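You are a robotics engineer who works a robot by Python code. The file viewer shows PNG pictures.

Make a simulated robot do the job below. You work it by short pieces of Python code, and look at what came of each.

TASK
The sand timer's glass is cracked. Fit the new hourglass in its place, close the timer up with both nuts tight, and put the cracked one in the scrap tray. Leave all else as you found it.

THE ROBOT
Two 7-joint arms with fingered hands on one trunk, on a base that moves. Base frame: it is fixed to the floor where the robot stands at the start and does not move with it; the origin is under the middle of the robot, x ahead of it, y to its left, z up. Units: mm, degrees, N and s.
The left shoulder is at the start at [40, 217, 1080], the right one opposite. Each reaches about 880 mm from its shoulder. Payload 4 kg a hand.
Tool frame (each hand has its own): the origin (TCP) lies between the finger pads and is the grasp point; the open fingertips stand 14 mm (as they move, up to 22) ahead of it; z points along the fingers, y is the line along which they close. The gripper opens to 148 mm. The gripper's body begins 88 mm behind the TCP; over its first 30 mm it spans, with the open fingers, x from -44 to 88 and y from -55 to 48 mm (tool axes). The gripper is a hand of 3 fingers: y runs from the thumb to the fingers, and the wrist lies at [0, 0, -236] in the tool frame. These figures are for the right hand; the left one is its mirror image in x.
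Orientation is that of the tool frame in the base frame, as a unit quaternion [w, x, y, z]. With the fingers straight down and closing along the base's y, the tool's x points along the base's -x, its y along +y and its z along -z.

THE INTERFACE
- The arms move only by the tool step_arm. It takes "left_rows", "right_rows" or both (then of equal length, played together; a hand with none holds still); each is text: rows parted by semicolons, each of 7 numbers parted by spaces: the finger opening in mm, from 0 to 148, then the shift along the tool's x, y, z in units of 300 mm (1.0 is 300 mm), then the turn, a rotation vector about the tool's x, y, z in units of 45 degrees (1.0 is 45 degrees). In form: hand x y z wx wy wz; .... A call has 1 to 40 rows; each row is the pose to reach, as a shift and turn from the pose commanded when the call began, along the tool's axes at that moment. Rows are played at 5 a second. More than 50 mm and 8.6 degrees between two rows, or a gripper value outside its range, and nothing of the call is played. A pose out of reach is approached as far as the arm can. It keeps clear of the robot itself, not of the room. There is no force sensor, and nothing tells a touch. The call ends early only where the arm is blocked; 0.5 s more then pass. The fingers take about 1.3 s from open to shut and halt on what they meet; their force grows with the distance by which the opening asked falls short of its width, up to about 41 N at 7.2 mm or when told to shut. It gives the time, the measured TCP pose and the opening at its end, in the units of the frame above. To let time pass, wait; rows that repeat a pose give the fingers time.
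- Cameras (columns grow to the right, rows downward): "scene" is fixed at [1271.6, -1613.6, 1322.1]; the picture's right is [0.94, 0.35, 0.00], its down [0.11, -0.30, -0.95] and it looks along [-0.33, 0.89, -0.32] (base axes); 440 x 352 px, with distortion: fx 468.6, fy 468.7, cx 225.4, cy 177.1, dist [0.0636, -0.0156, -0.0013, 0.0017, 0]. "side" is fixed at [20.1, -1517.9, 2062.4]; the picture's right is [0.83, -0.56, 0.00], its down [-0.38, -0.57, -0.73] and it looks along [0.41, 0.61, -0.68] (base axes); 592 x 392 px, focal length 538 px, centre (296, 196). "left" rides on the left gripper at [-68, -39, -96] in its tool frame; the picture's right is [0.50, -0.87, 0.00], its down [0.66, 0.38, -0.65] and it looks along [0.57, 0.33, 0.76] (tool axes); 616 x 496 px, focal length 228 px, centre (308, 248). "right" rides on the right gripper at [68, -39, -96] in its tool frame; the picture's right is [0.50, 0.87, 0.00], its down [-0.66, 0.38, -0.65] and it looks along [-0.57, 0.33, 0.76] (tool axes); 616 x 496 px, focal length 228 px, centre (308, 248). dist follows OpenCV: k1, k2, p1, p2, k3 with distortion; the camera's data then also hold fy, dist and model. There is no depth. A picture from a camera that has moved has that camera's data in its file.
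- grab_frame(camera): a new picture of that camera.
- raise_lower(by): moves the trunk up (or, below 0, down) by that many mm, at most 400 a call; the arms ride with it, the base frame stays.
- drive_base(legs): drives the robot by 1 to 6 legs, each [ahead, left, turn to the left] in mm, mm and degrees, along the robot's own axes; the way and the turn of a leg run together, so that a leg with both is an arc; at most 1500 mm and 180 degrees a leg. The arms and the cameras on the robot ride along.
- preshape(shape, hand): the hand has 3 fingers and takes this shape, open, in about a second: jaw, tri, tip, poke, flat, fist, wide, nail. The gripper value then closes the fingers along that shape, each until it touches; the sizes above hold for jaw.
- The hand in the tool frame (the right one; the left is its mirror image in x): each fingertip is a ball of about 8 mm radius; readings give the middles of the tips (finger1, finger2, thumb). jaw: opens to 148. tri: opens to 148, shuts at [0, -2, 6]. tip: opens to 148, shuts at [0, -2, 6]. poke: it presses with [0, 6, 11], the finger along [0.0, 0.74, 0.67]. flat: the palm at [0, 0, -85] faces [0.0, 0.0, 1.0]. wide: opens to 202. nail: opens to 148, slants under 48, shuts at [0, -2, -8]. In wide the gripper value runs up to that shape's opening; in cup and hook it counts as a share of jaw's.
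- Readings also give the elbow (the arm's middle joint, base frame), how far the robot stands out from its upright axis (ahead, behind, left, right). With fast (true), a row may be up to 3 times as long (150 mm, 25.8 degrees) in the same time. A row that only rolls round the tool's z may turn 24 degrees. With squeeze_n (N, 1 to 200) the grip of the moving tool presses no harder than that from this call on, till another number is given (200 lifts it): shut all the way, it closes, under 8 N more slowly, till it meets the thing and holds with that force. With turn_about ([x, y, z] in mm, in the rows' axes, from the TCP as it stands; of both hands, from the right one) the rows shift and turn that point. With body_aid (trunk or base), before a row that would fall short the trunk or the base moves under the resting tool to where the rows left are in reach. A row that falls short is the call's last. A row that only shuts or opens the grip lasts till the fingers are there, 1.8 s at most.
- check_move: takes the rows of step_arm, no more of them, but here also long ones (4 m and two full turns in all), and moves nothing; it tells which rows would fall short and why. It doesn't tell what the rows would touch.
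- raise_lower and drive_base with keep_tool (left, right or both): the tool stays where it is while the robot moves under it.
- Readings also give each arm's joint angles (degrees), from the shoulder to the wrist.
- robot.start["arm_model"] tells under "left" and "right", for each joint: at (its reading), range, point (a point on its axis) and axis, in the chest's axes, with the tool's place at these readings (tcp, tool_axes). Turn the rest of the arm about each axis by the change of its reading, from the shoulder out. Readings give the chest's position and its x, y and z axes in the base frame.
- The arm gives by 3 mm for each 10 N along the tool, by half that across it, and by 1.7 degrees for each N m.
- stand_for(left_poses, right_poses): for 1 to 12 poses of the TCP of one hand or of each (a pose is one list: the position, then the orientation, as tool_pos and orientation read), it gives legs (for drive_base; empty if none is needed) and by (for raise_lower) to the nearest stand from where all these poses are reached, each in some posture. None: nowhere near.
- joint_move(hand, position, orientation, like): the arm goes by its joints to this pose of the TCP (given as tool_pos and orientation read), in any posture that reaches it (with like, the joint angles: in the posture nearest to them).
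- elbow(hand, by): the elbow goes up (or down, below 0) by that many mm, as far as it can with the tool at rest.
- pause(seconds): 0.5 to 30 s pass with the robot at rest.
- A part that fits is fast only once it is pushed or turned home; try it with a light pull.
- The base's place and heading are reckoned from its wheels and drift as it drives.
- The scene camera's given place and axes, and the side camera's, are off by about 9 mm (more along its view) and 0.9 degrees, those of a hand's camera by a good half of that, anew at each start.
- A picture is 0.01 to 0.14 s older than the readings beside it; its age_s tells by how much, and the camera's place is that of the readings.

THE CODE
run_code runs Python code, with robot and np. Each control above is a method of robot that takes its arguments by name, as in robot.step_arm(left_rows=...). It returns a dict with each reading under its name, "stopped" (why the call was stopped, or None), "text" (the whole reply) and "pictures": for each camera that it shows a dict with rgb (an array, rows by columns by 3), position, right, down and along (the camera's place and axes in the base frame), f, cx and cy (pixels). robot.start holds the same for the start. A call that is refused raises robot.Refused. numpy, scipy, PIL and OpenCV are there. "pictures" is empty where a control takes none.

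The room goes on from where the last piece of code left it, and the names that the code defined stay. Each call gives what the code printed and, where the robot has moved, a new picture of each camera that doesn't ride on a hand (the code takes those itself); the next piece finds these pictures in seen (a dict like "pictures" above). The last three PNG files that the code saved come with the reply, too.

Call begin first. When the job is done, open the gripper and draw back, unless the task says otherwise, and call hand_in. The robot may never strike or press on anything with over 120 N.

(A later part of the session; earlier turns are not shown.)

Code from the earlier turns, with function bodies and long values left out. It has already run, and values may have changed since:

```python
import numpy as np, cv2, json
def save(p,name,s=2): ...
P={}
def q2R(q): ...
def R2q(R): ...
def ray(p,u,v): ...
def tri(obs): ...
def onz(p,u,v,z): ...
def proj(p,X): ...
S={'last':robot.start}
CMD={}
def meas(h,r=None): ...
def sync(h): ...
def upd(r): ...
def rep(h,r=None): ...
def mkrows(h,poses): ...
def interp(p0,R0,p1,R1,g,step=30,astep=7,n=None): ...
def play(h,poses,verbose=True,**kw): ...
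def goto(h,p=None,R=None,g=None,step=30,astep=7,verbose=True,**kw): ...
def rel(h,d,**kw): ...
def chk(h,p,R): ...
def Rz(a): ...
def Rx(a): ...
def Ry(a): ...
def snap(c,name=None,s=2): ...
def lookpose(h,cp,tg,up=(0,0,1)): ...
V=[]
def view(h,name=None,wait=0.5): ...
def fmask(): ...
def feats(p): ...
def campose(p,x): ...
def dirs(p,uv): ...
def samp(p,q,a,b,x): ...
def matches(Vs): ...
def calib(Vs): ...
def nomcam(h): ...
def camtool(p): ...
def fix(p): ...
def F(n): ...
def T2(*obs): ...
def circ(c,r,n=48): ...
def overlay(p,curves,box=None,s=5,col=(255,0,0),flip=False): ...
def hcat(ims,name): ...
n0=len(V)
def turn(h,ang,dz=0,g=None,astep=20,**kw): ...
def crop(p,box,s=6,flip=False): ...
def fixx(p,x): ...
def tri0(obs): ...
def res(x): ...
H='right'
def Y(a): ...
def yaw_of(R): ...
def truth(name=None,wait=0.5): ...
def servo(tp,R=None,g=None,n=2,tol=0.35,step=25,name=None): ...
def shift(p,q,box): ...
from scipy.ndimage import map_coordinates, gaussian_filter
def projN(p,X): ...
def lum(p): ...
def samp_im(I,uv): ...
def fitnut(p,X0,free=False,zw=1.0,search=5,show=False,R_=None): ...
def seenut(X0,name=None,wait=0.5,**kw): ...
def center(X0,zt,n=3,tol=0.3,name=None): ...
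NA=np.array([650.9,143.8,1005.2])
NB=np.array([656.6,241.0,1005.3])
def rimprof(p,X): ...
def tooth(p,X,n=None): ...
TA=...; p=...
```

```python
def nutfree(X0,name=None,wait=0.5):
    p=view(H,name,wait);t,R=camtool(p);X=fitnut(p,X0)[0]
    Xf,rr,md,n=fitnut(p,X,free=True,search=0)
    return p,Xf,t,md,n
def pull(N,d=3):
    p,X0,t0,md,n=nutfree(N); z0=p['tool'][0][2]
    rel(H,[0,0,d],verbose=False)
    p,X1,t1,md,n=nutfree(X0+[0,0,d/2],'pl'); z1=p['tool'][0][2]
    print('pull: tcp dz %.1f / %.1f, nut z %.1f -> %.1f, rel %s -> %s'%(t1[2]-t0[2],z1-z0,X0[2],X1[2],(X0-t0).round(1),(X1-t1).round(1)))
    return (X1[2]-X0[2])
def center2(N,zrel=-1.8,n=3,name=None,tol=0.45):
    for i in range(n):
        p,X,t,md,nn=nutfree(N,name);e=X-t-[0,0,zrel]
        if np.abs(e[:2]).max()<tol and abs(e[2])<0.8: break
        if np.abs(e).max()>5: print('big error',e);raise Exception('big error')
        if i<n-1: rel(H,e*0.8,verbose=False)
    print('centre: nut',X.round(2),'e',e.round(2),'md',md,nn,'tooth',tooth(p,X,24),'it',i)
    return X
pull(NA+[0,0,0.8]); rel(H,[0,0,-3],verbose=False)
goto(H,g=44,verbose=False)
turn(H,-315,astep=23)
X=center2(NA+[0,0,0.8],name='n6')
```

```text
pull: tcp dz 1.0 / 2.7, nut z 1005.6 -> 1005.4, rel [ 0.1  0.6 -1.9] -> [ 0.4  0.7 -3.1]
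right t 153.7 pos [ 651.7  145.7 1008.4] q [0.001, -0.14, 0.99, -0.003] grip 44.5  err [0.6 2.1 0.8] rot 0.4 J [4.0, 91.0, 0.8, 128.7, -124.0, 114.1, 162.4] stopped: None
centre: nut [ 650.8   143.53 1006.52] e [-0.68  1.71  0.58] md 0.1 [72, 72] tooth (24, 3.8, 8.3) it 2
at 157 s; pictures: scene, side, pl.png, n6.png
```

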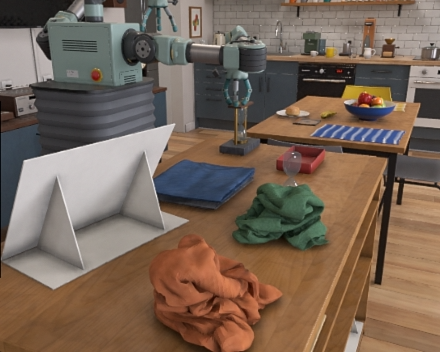

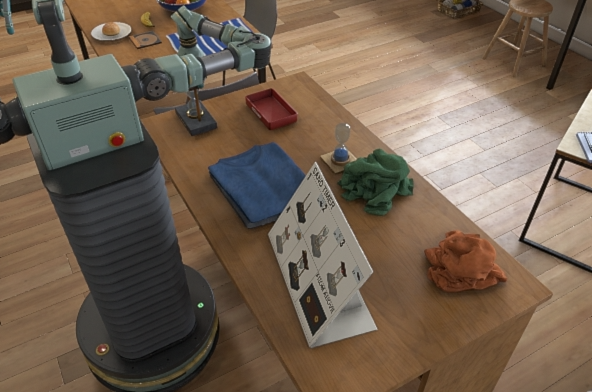

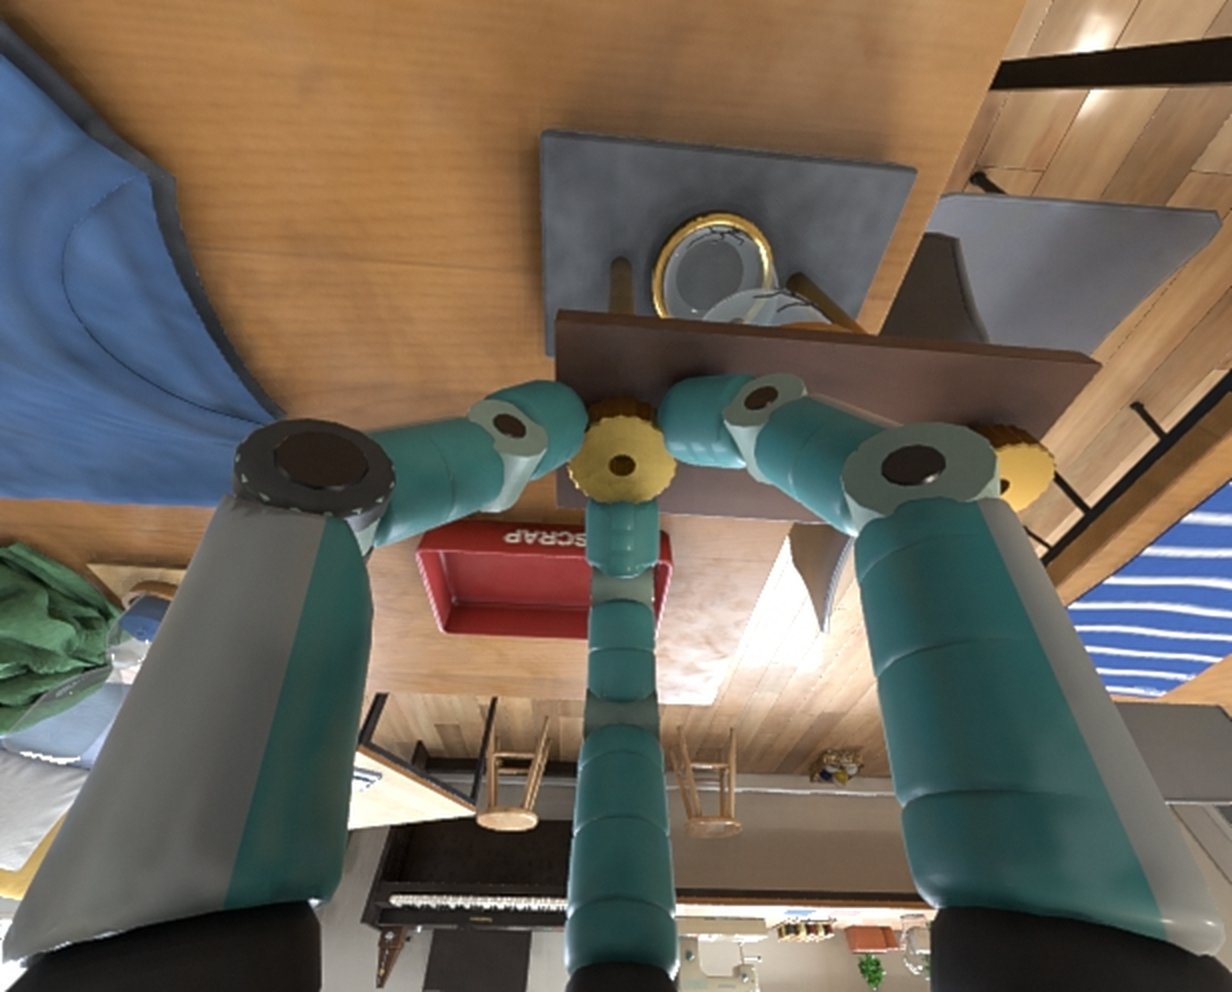

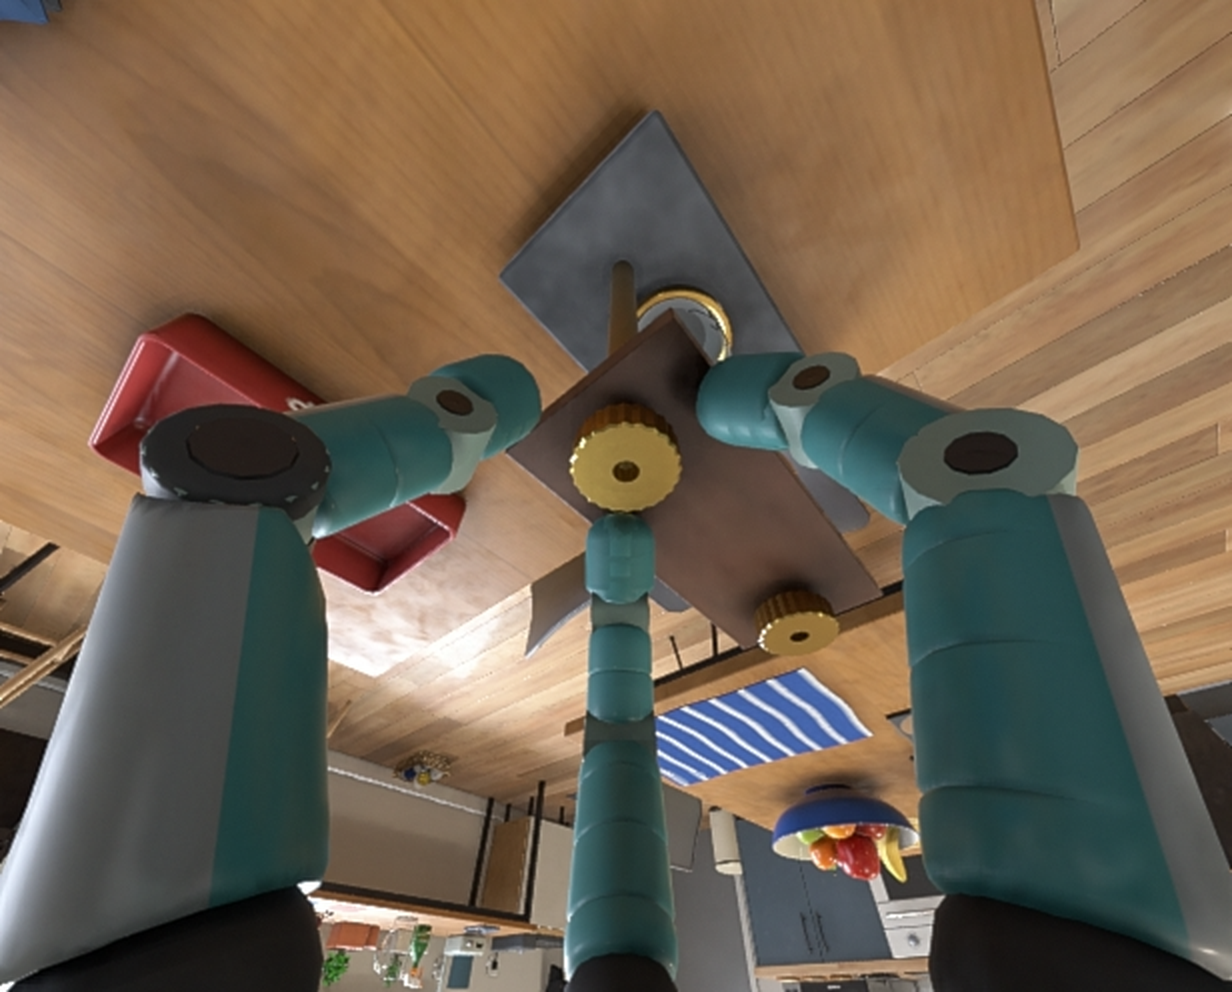

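```python
N=NA+[0,0,1]
for p in V[-3:]:
    t,R=camtool(p);X=fitnut(p,N)[0];Xf=fitnut(p,X,free=True,search=0)[0];print('prev',(Xf-t).round(2),t.round(1),p['tool'][0])
def relnut():
    p,X,t,md,n=nutfree(N);return (X-t).round(2),p['tool'][0],t.round(1)
for d in [[0,0,0],[0,0,0],[0,0.5,0],[0,0.5,0],[0,0.5,0],[0,0.5,0],[0,-0.5,0],[0,-0.5,0],[0,0,0],[-0.5,0,0],[0,0,0.5]]:
    rel(H,d,verbose=False);print(d,CMD[H][0].round(2),*relnut(),S['last'][H+'_joint angles'])
```

```text
prev [-0.24 -1.19 -2.28] [ 651.2  145.1 1007.9] [ 651.8  145.7 1008.2]
prev [ 0.49 -0.13 -2.07] [ 650.7  144.2 1007.9] [ 652.4  145.  1008.3]
prev [-0.68  1.71 -1.22] [ 651.5  141.8 1007.7] [ 653.4  143.8 1007.9]
[0, 0, 0] [ 651.32  142.52 1006.96] [-0.7   1.82 -1.39] [ 653.5  143.8 1007.9] [ 651.6  141.8 1007.7] [0.3, 86.4, 8.3, 129.0, -130.1, 123.1, 157.3]
[0, 0, 0] [ 651.32  142.52 1006.96] [-0.78  1.77 -1.24] [ 653.5  143.8 1007.9] [ 651.7  141.8 1007.7] [0.3, 86.4, 8.3, 129.0, -130.1, 123.1, 157.3]
[0, 0.5, 0] [ 651.32  143.02 1006.96] [-0.67  1.7  -1.66] [ 653.4  143.9 1008.2] [ 651.6  141.9 1008. ] [0.3, 86.4, 8.4, 129.0, -130.1, 123.1, 157.3]
[0, 0.5, 0] [ 651.32  143.52 1006.96] [-0.77  0.99 -1.34] [ 653.4  144.5 1008. ] [ 651.4  142.8 1007.3] [1.2, 86.9, 7.1, 128.8, -129.4, 122.1, 157.8]
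[0, 0.5, 0] [ 651.32  144.02 1006.96] [ 0.16  0.36 -1.58] [ 652.3  145.2 1008.1] [ 651.2  143.3 1008.2] [4.7, 86.5, 3.7, 128.9, -129.9, 122.7, 157.7]
[0, 0.5, 0] [ 651.32  144.52 1006.96] [-0.06 -0.43 -1.17] [ 651.7  144.7 1007.4] [ 651.2  143.9 1008.1] [5.5, 86.6, 2.8, 128.8, -129.8, 122.4, 157.8]
[0, -0.5, 0] [ 651.32  144.02 1006.96] [-0.17 -0.14 -1.65] [ 652.6  144.7 1008.5] [ 650.5  144.1 1008.6] [5.2, 85.4, 4.1, 128.7, -131.5, 124.8, 156.3]
[0, -0.5, 0] [ 651.32  143.52 1006.96] [-0.56  0.44 -1.32] [ 653.   144.2 1008.1] [ 650.9  143.6 1008.2] [5.4, 84.6, 4.6, 128.9, -132.8, 126.6, 155.4]
[0, 0, 0] [ 651.32  143.52 1006.96] [-0.41  0.49 -1.6 ] [ 651.8  143.7 1009.4] [ 650.7  143.6 1008.4] [5.4, 84.6, 4.6, 128.9, -132.8, 126.6, 155.3]
[-0.5, 0, 0] [ 650.82  143.52 1006.96] [-0.37  0.54 -1.66] [ 651.8  143.7 1009.4] [ 650.8  143.6 1008.4] [5.4, 84.6, 4.6, 128.8, -132.8, 126.6, 155.3]
[0, 0, 0.5] [ 650.82  143.52 1007.46] [ 0.09  0.62 -1.79] [ 652.8  144.3 1009.2] [ 651.6  143.8 1007.2] [6.0, 84.7, 4.1, 129.0, -132.7, 126.6, 155.5]
at 168 s; pictures: scene, side
```

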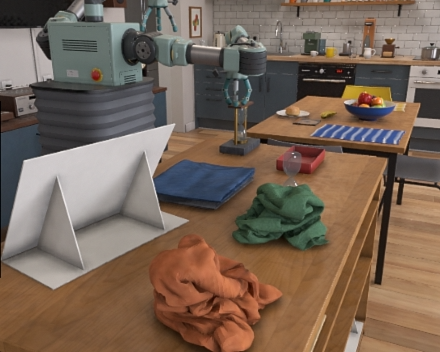

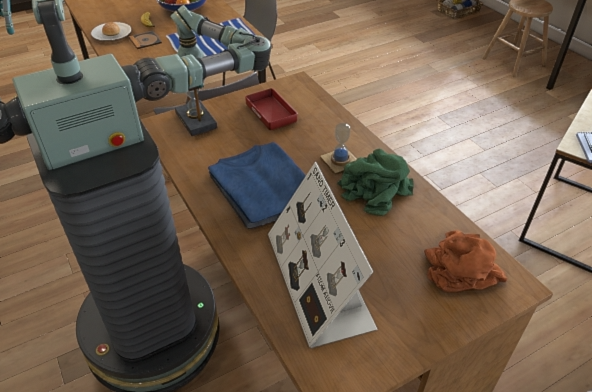

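```python
def stroke_out(N,ang=315,dz=1.0):
    goto(H,g=0,verbose=False,squeeze_n=18)
    turn(H,ang,dz=dz,astep=18,verbose=False)
    d=pull(N+[0,0,dz])
    return d
def rewind(N,ang=-315):
    goto(H,g=44,verbose=False)
    turn(H,ang,astep=23,verbose=False)
    return center2(N,n=4,tol=0.55,name='n6')
for k in range(2):
    d=stroke_out(N);TA+=315;print('TA',TA)
    if d>1.7: print('free?');break
    rel(H,[0,0,-3],verbose=False)
    X=rewind(N+[0,0,1]);N=np.array([N[0],N[1],X[2]])
```

```text
pull: tcp dz 0.2 / 0.4, nut z 1006.1 -> 1005.7, rel [ 0.7  0.5 -1.9] -> [ 0.8  0.6 -2.6]
TA 616
centre: nut [ 651.52  144.52 1008.06] e [ 0.24  0.   -0.48] md 0.1 [72, 72] tooth (24, 5.3, 7.8) it 0
pull: tcp dz 1.3 / 2.1, nut z 1006.8 -> 1007.5, rel [ 0.8  0.8 -2.5] -> [ 0.7  0.8 -3.1]
TA 931
centre: nut [ 651.93  143.69 1008.13] e [ 0.21 -0.34 -0.03] md 0.07 [72, 72] tooth (24, 5.8, 6.2) it 1
at 197 s; pictures: scene, side, pl.png, n6.png
```

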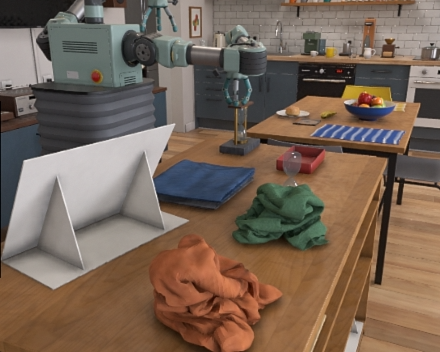

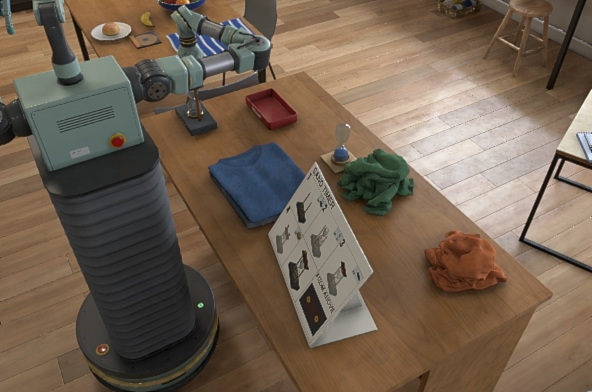

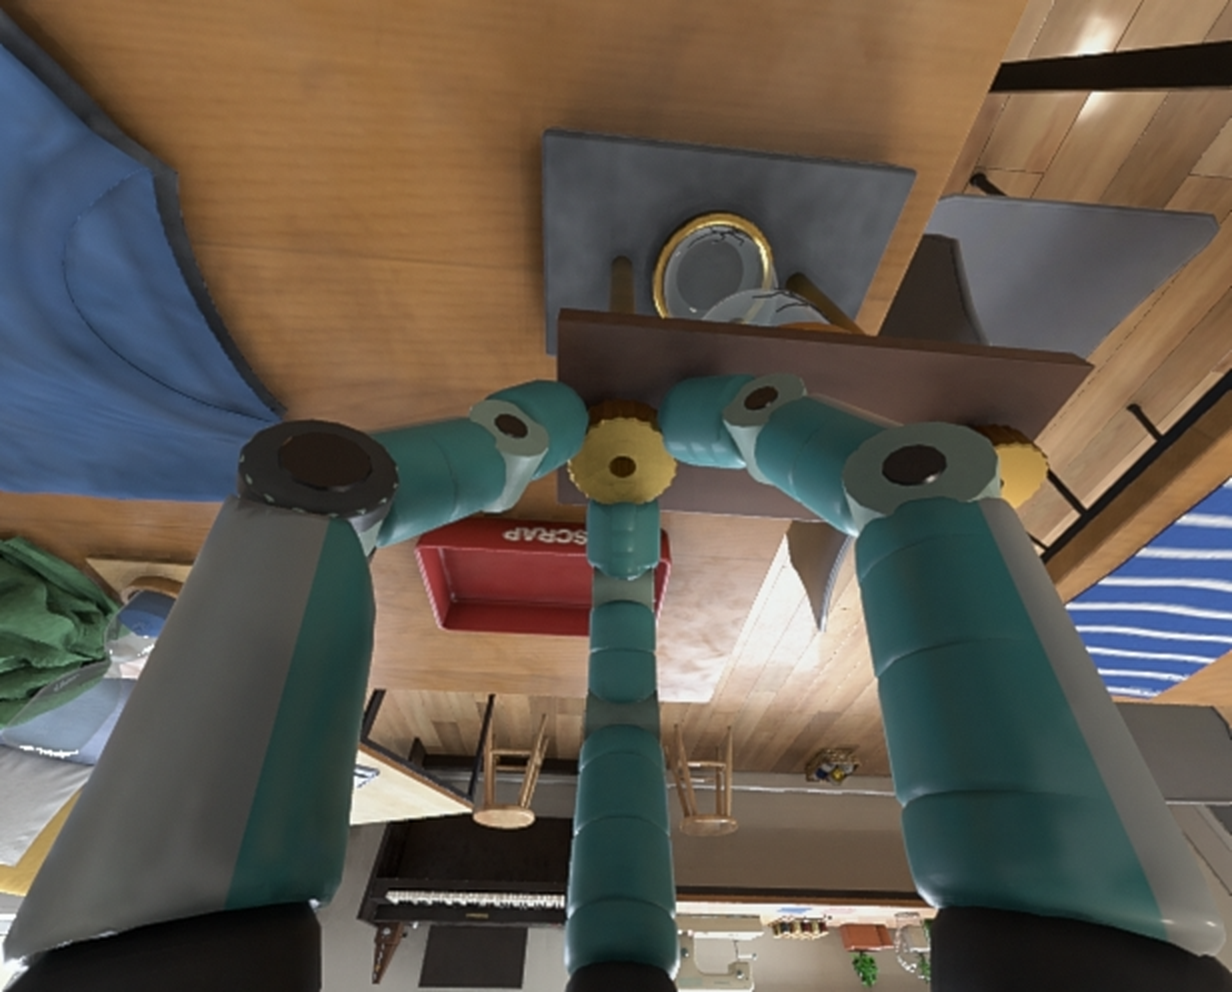

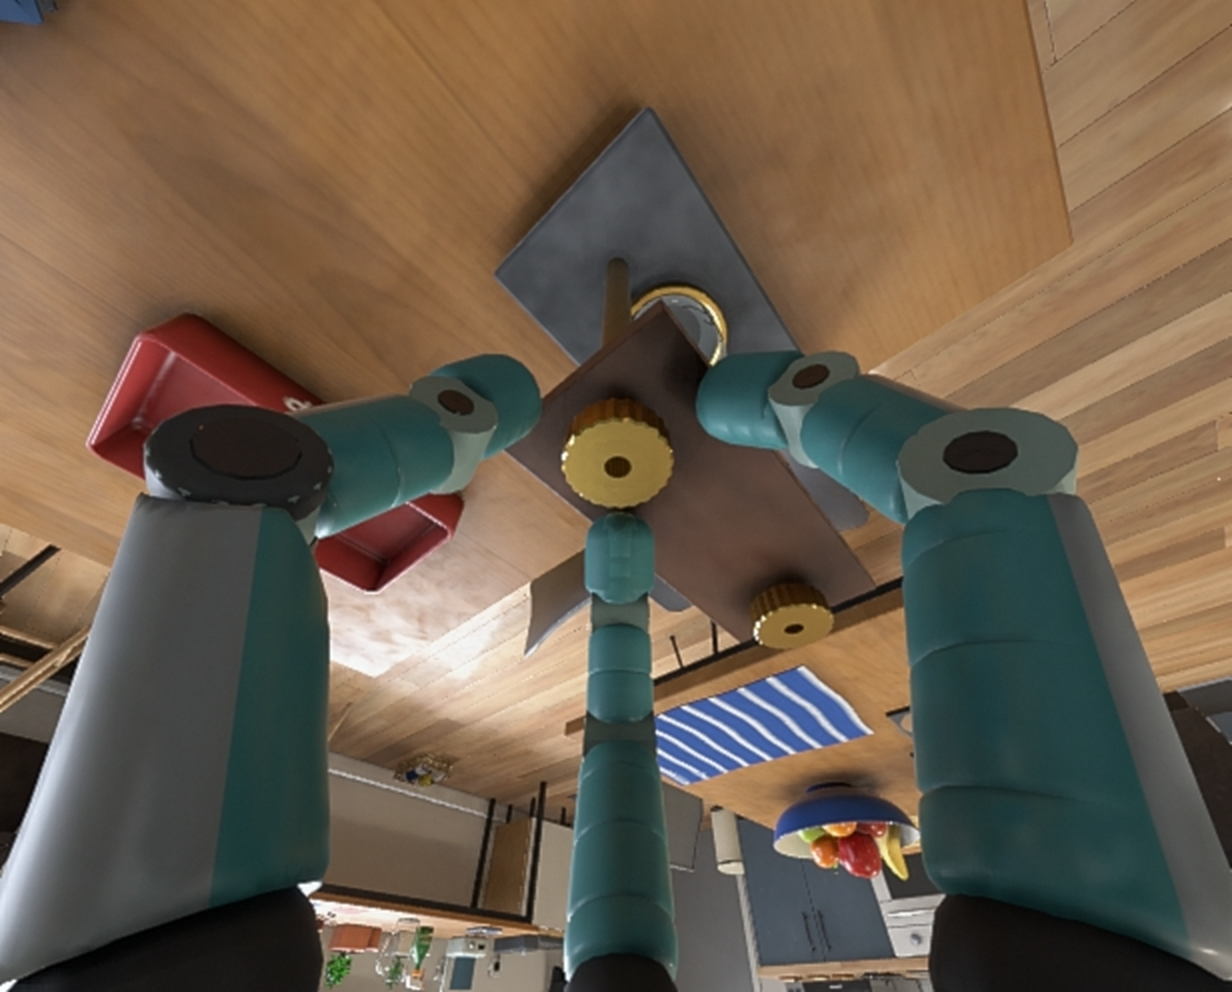

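```python
for k in range(3):
    d=stroke_out(N);TA+=315;print('TA',TA)
    if d>1.7: print('free?');break
    rel(H,[0,0,-3],verbose=False)
    X=rewind(N+[0,0,1]);N=np.array([N[0],N[1],NA[2]+TA/360])
```

```text
pull: tcp dz -0.1 / 2.1, nut z 1008.9 -> 1008.1, rel [-0.3  0.  -1.6] -> [-0.2 -0.1 -2.3]
TA 1246
centre: nut [ 651.38  144.21 1008.2 ] e [0.25 0.51 0.14] md 0.1 [72, 72] tooth (24, 6.0, 6.7) it 0
pull: tcp dz 2.9 / 1.9, nut z 1010.1 -> 1013.1, rel [-0.6 -0.2 -0.1] -> [-0.6 -0.1 -0.1]
TA 1561
free?
at 219 s; pictures: scene, side, n6.png, pl.png
```

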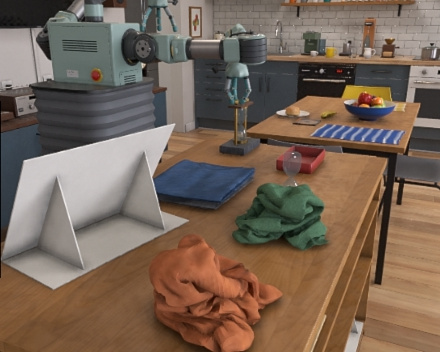

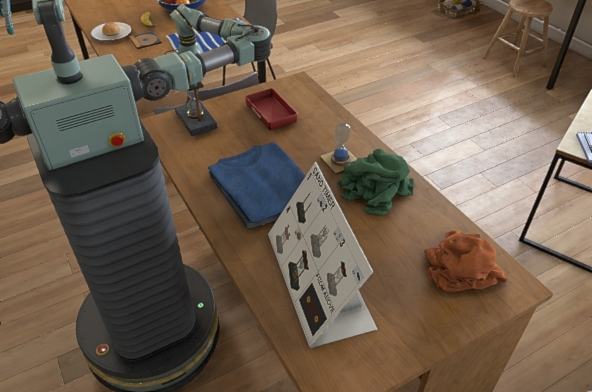

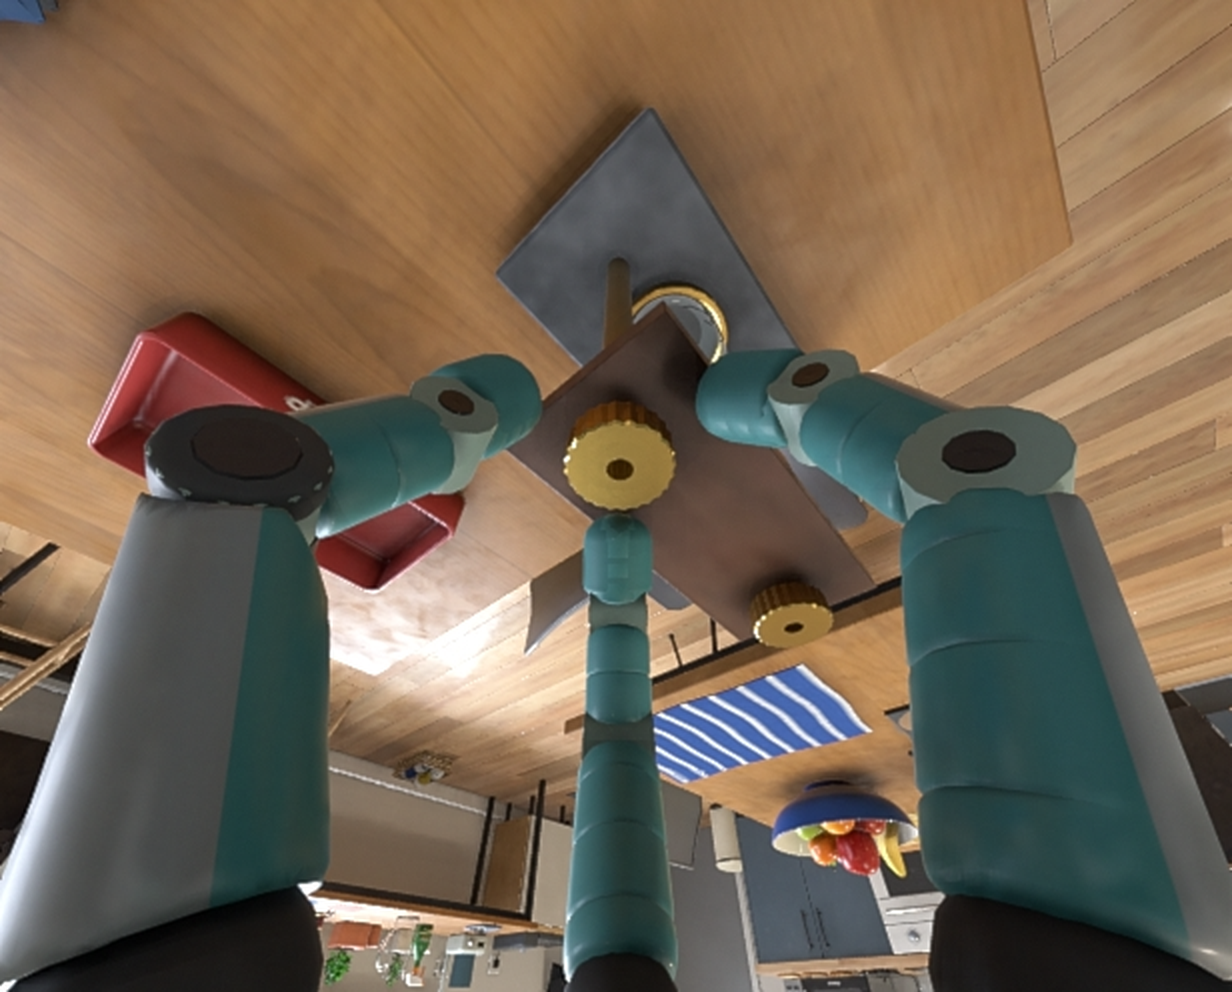

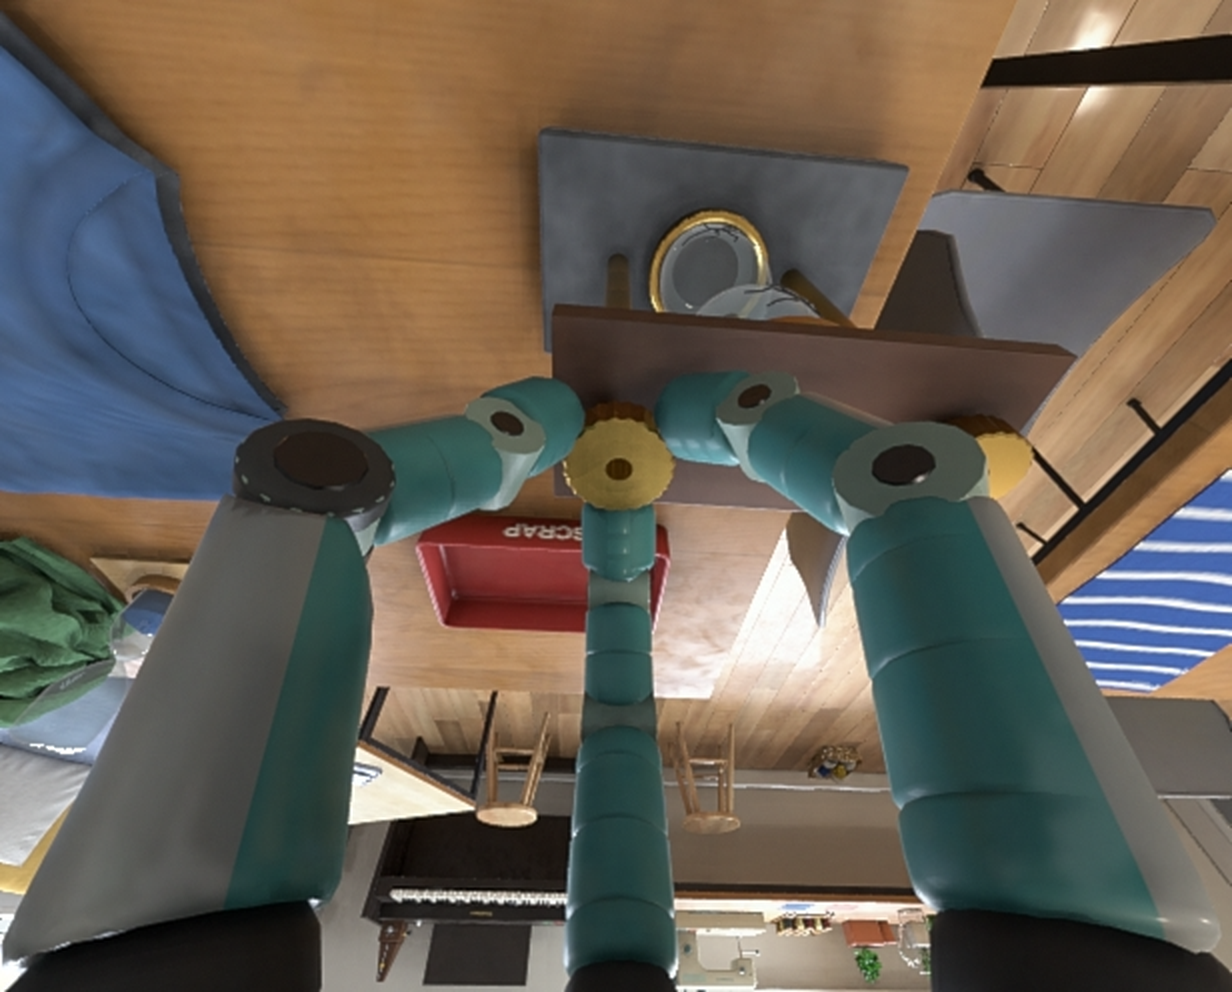

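```python
rel(H,[0,0,8],step=2,verbose=False)
p,X,t,md,n=nutfree(N+[0,0,12],'u1');print(X.round(2),(X-t).round(2),md,n)
rel(H,[0,0,20],step=5,verbose=False)
p,X,t,md,n=nutfree(X+[0,0,20],'u2');print(X.round(2),(X-t).round(2),md,n, S['last'][H+'_grip_width'],S['last'][H+'_fingertips'])
print('in tool',(camtool(p)[1].T@(X-t)).round(2))
hcat([crop(P[n],(260,150,360,270),6) for n in ['u1','u2']],'z.png')
```

```text
[ 650.98  144.19 1021.97] [-0.35 -0.1  -0.4 ] 0.09 [66, 72]
[ 652.1   142.84 1041.96] [ 0.52  0.06 -1.08] 0.07 [61, 72] 21.3 [[16.5, 9.7, 5.5], [-15.4, 9.1, 4.7], [1.1, -18.3, 5.4]]
in tool [-0.42  0.3   1.09]
at 223 s; pictures: scene, side, u1.png, u2.png, z.png
```

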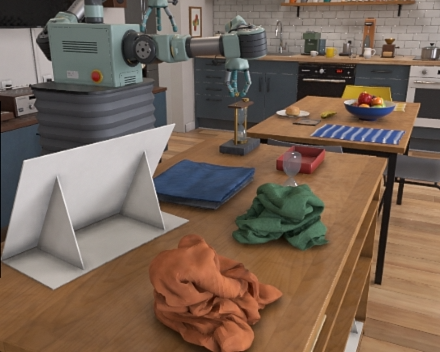

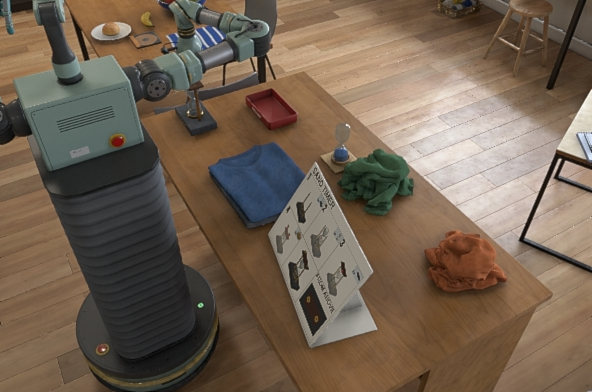

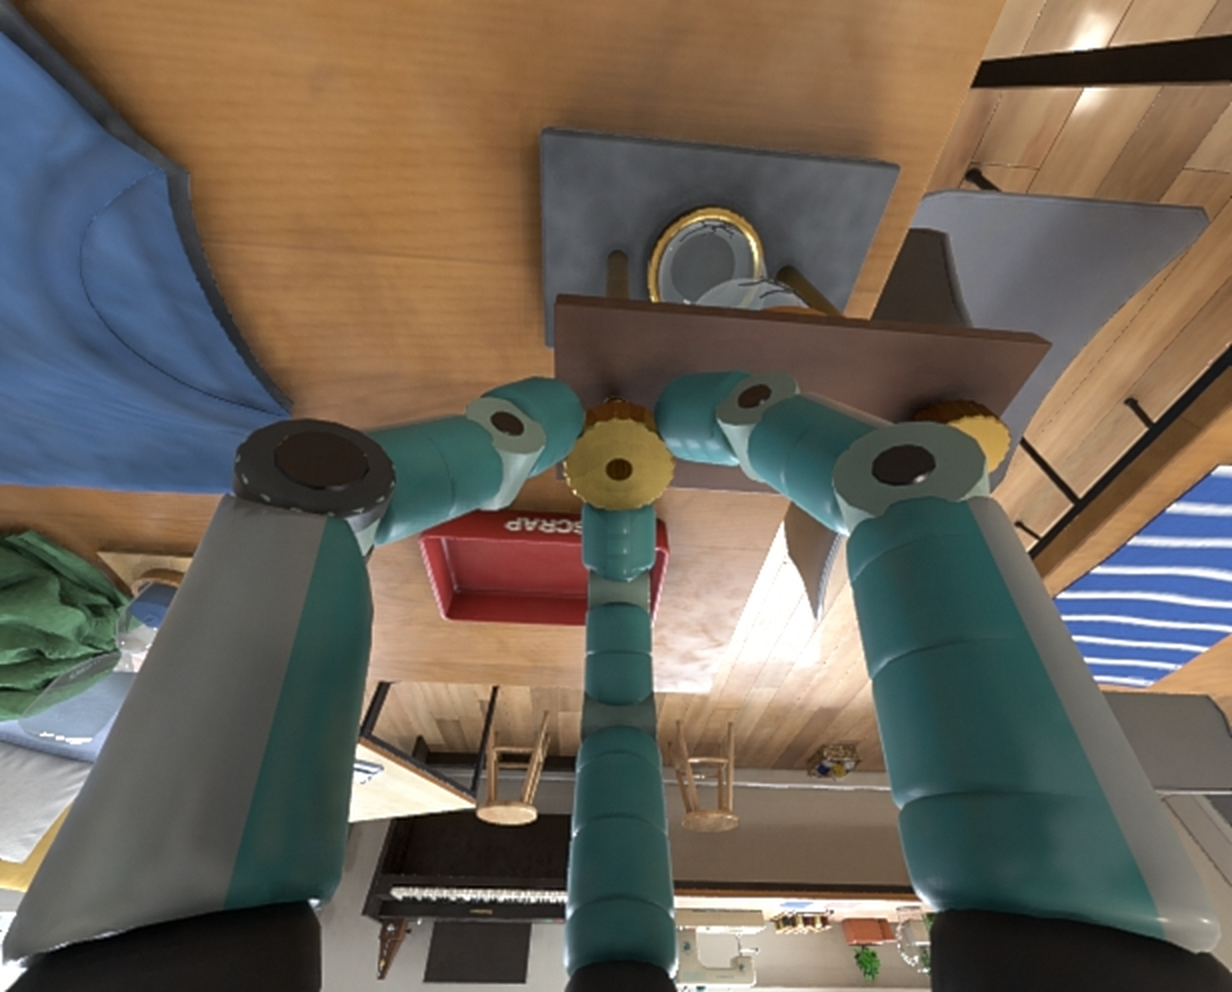

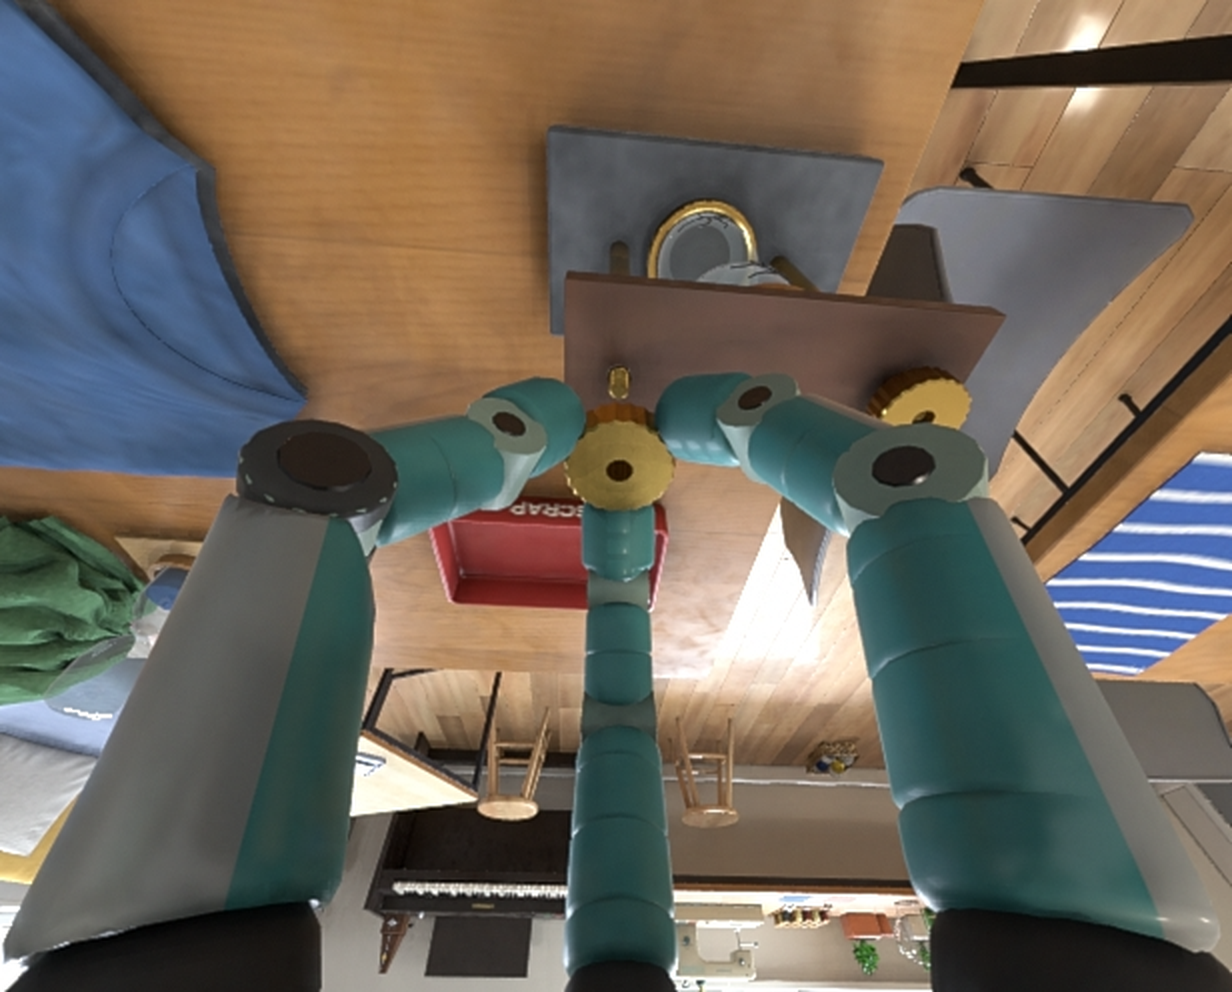

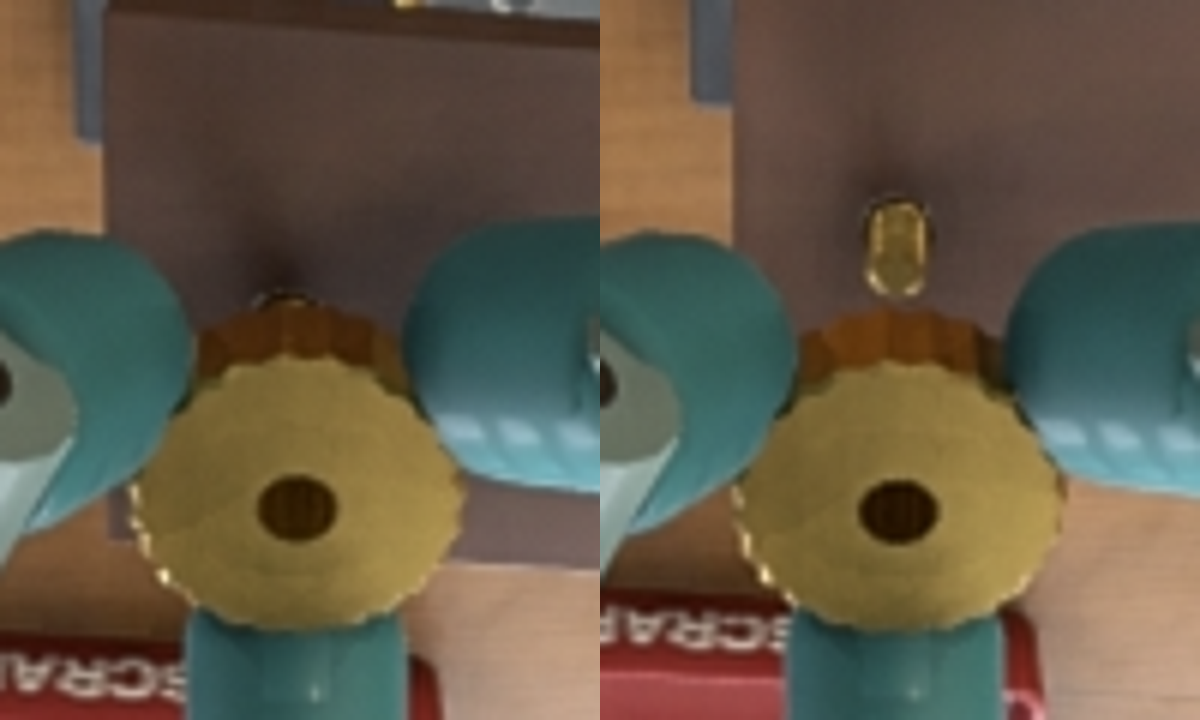

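```python
def onplane(p,u,v,P0,n):
    o,d=ray(p,u,v);return (o+d*((np.array(P0)-o)@n)/(d@n)).round(1)
nx=np.array([0.998,-0.059,0])
for u,v in [(611,55),(611,123),(394,56),(828,56)]: print(onplane(F('t6'),u/2,v/2,[707,189,830],nx))
print('table corner',T2(('t4',215,193),('t1',720,513),('t2',464,481),('t6',487,311),('n1',983,335),('n2',1000,351),('n6',1070,243)))
print('stud top', onplane(F('u2'),619/2,390/2,NA,nx))
REF={'u1':P['u1'],'u2':P['u2'],'plA':P['pl']}
rel(H,[0,0,20],verbose=False)
turn(H,-200,astep=20)
goto(H,[800,20,1062])
goto(H,[800,20,860],step=25)
p=view(H,'d1');print(camtool(p)[0], S['last'][H+'_elbow'])
```

```text
[707.  188.7 800.9]
[707.  188.7 829.1]
[712.2 276.9 801.6]
[701.7  99.9 801.1]
table corner (array([450.7, 326.2, 793.8]), [2.4, 5.8, 3.0, 1.5, 2.9, 1.7, 1.1])
stud top [ 650.8  142.7 1002.4]
right t 226.5 pos [ 652.6  144.5 1062.2] q [0.002, 0.909, -0.416, 0.002] grip 21.6  err [1.7 0.4 0.3] rot 0.4 J [-7.9, 93.8, 23.0, 127.0, -121.3, 124.1, 42.2] stopped: None
right t 229.5 pos [ 801.3   20.7 1063.1] q [0.001, 0.91, -0.414, 0.001] grip 21.5  err [1.3 0.7 1.1] rot 0.2 J [-67.7, 67.9, 94.4, 114.5, -156.2, 158.0, -19.9] stopped: None
right t 232.1 pos [800.4  20.1 860.8] q [0.001, 0.91, -0.415, 0.001] grip 21.6  err [0.4 0.1 0.8] rot 0.2 J [-46.3, 54.8, 51.2, 112.2, -154.0, 121.2, -1.5] stopped: None
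[801.68512956  19.65929683 861.52294684] [725.4, -251.8, 1075.7]
at 233 s; pictures: scene, side, d1.png
```

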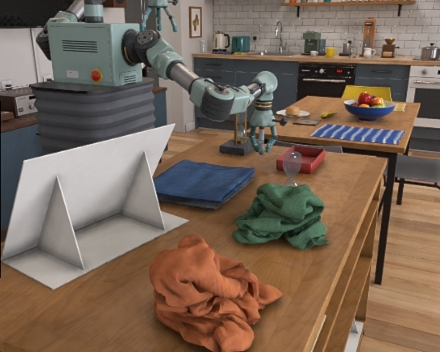

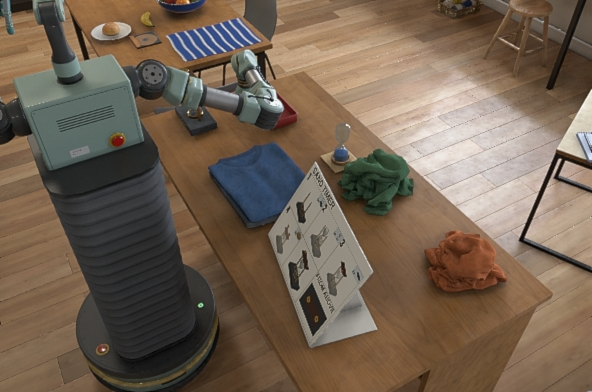

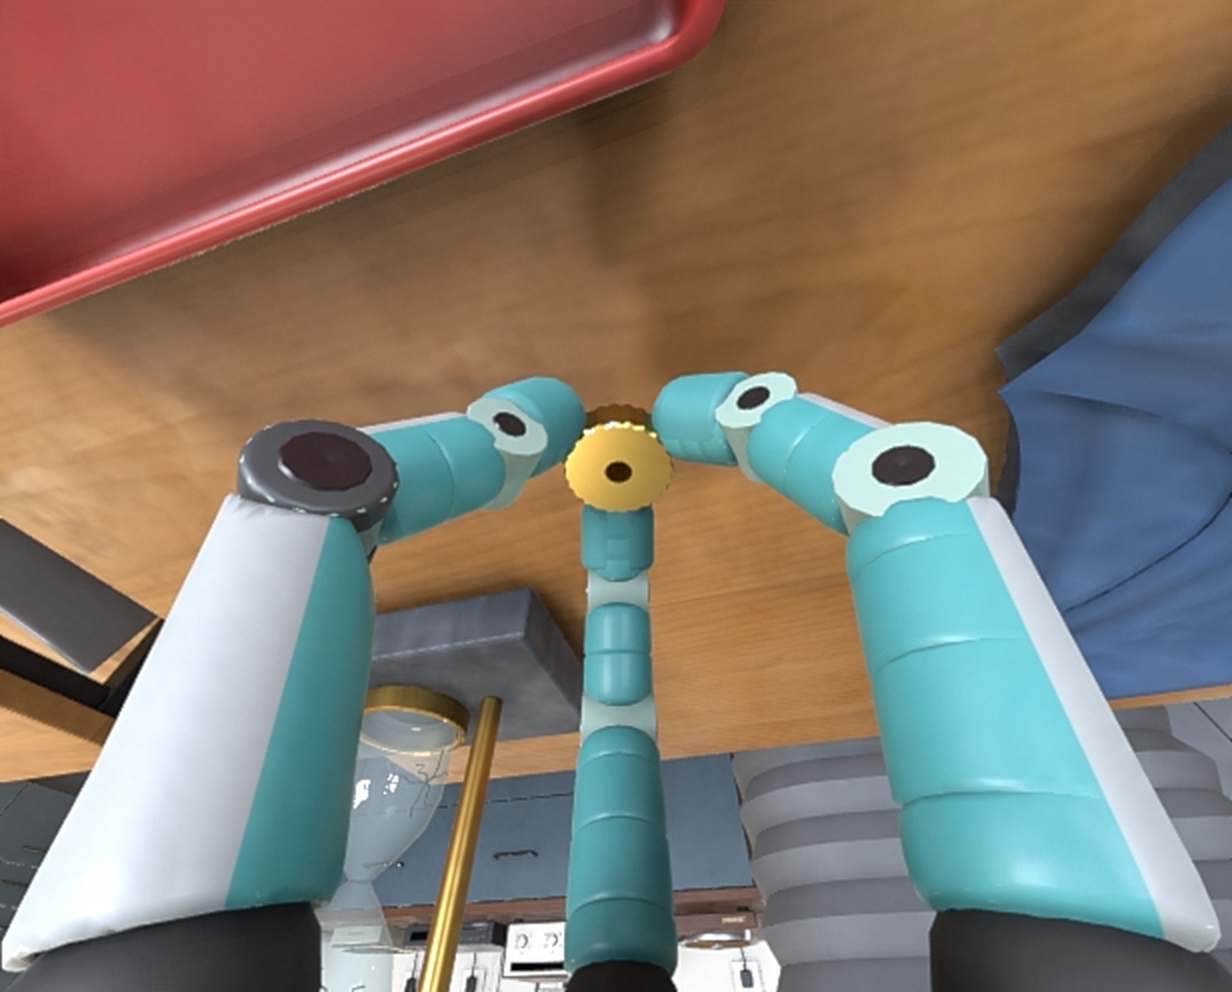

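```python
r=upd(robot.elbow(hand=H,by=220));rep(H);print(r[H+'_elbow'])
p=servo([800,20,825],n=1,tol=0.8)
for dz in [-6,-2,-2,-1.5]:
    rel(H,[0,0,dz],step=3,verbose=False)
    p,X,t,md,n=nutfree(CMD[H][0]-[0,0,1],'d2');print(CMD[H][0].round(1),t.round(1),p['tool'][0],(X-t).round(2),md,n)
```

```text
right t 234.0 pos [802.   19.2 861.4] q [0.001, 0.91, -0.415, 0.001] grip 21.4  err [ 2.  -0.8  1.4] rot 0.2 J [-65.1, 62.3, 54.7, 111.8, -136.1, 99.3, 14.6] stopped: None
[751.3, -252.7, 1143.2]
servo err [-0.64 -0.35 -0.62] [-0.27 -0.15  0.1 ] J [-56.7, 60.0, 45.6, 109.7, -140.6, 98.8, 13.6] it 1
[800.  20. 819.] [798.   20.4 819.3] [800.   21.4 820.1] [-2.1   0.23 -2.66] 0.05 [67, 72]
[800.  20. 817.] [798.8  18.3 815.8] [798.6  21.2 816.9] [-1.98  0.16 -2.5 ] 0.06 [69, 72]
[800.  20. 815.] [797.7  19.8 815.6] [798.6  19.8 816.2] [-1.69  0.12 -2.15] 0.05 [69, 72]
[800.   20.  813.5] [798.5  20.3 813.7] [799.7  21.4 815.7] [-1.58  0.08 -1.98] 0.05 [69, 72]
at 242 s; pictures: scene, side, d2.png
```

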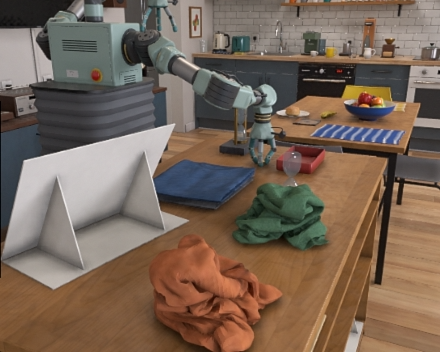

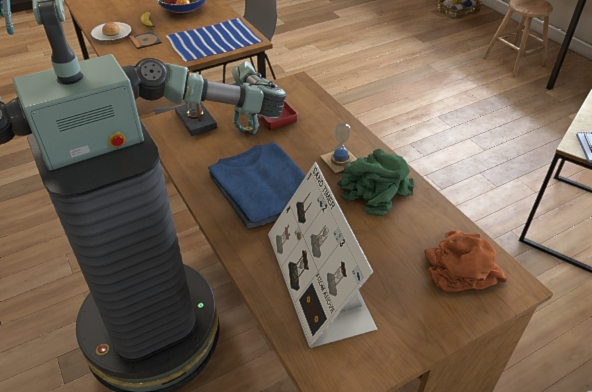

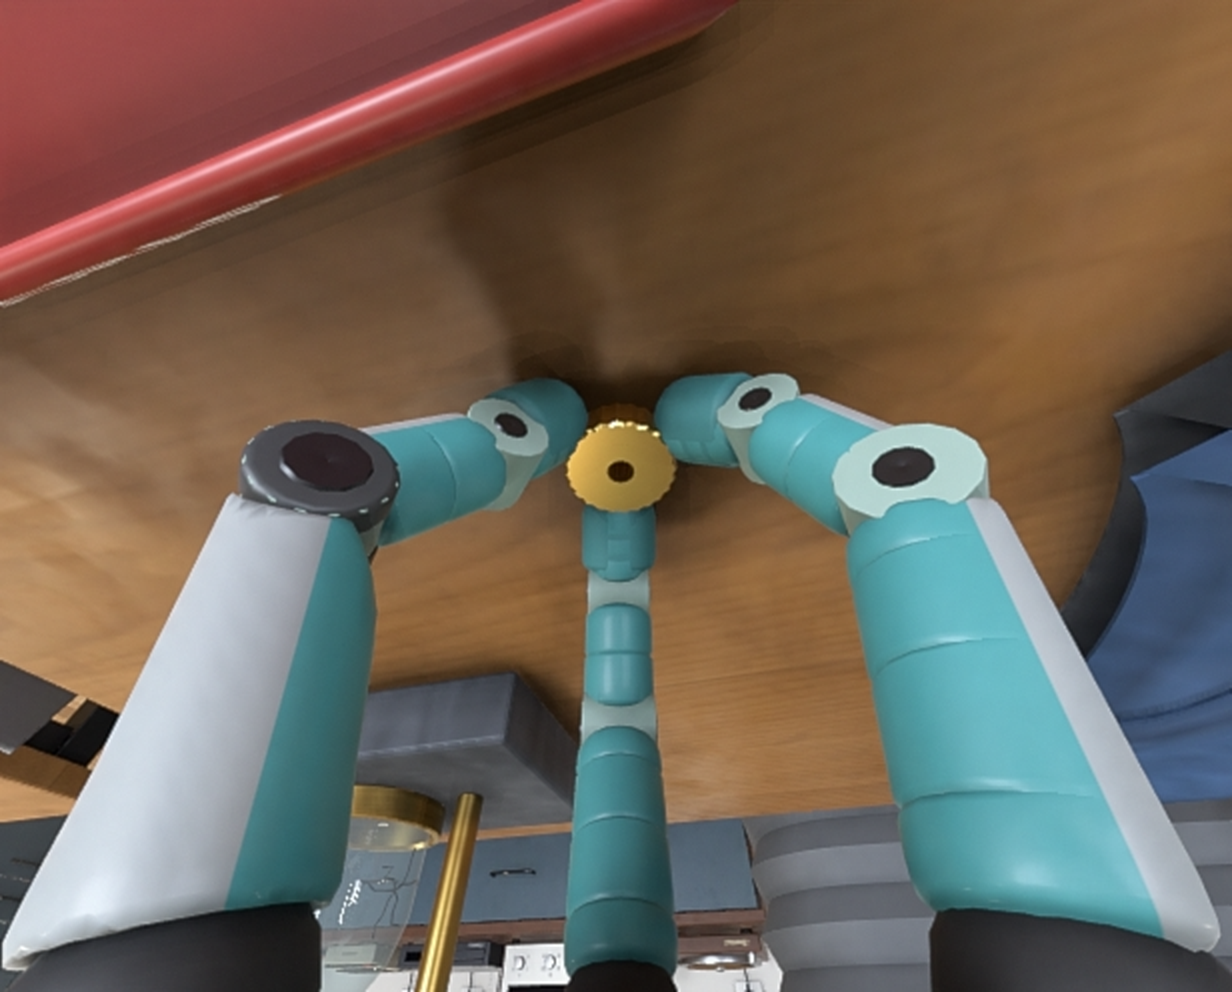

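```python
goto(H,g=30,verbose=False); goto(H,g=46,verbose=False)
p,X,t,md,n=nutfree([798,20,814],'d3');print(X.round(2),(X-t).round(2),md,n)
rel(H,[0,0,30],step=10,verbose=False)
p,X,t,md,n=nutfree(X,'d4');print(X.round(2),(X-t).round(2),md,n)
TAP=X.copy()
hcat([crop(P[n],(275,190,345,265),5) for n in ['u2','d1','d2','d3']],'z.png')
```

```text
[800.82  19.26 810.29] [ 2.13 -0.85 -3.44] 0.11 [72, 72]
[801.09  20.4  808.39] [  2.14  -0.55 -34.78] 0.07 [71, 72]
at 247 s; pictures: scene, side, d3.png, d4.png, z.png
```

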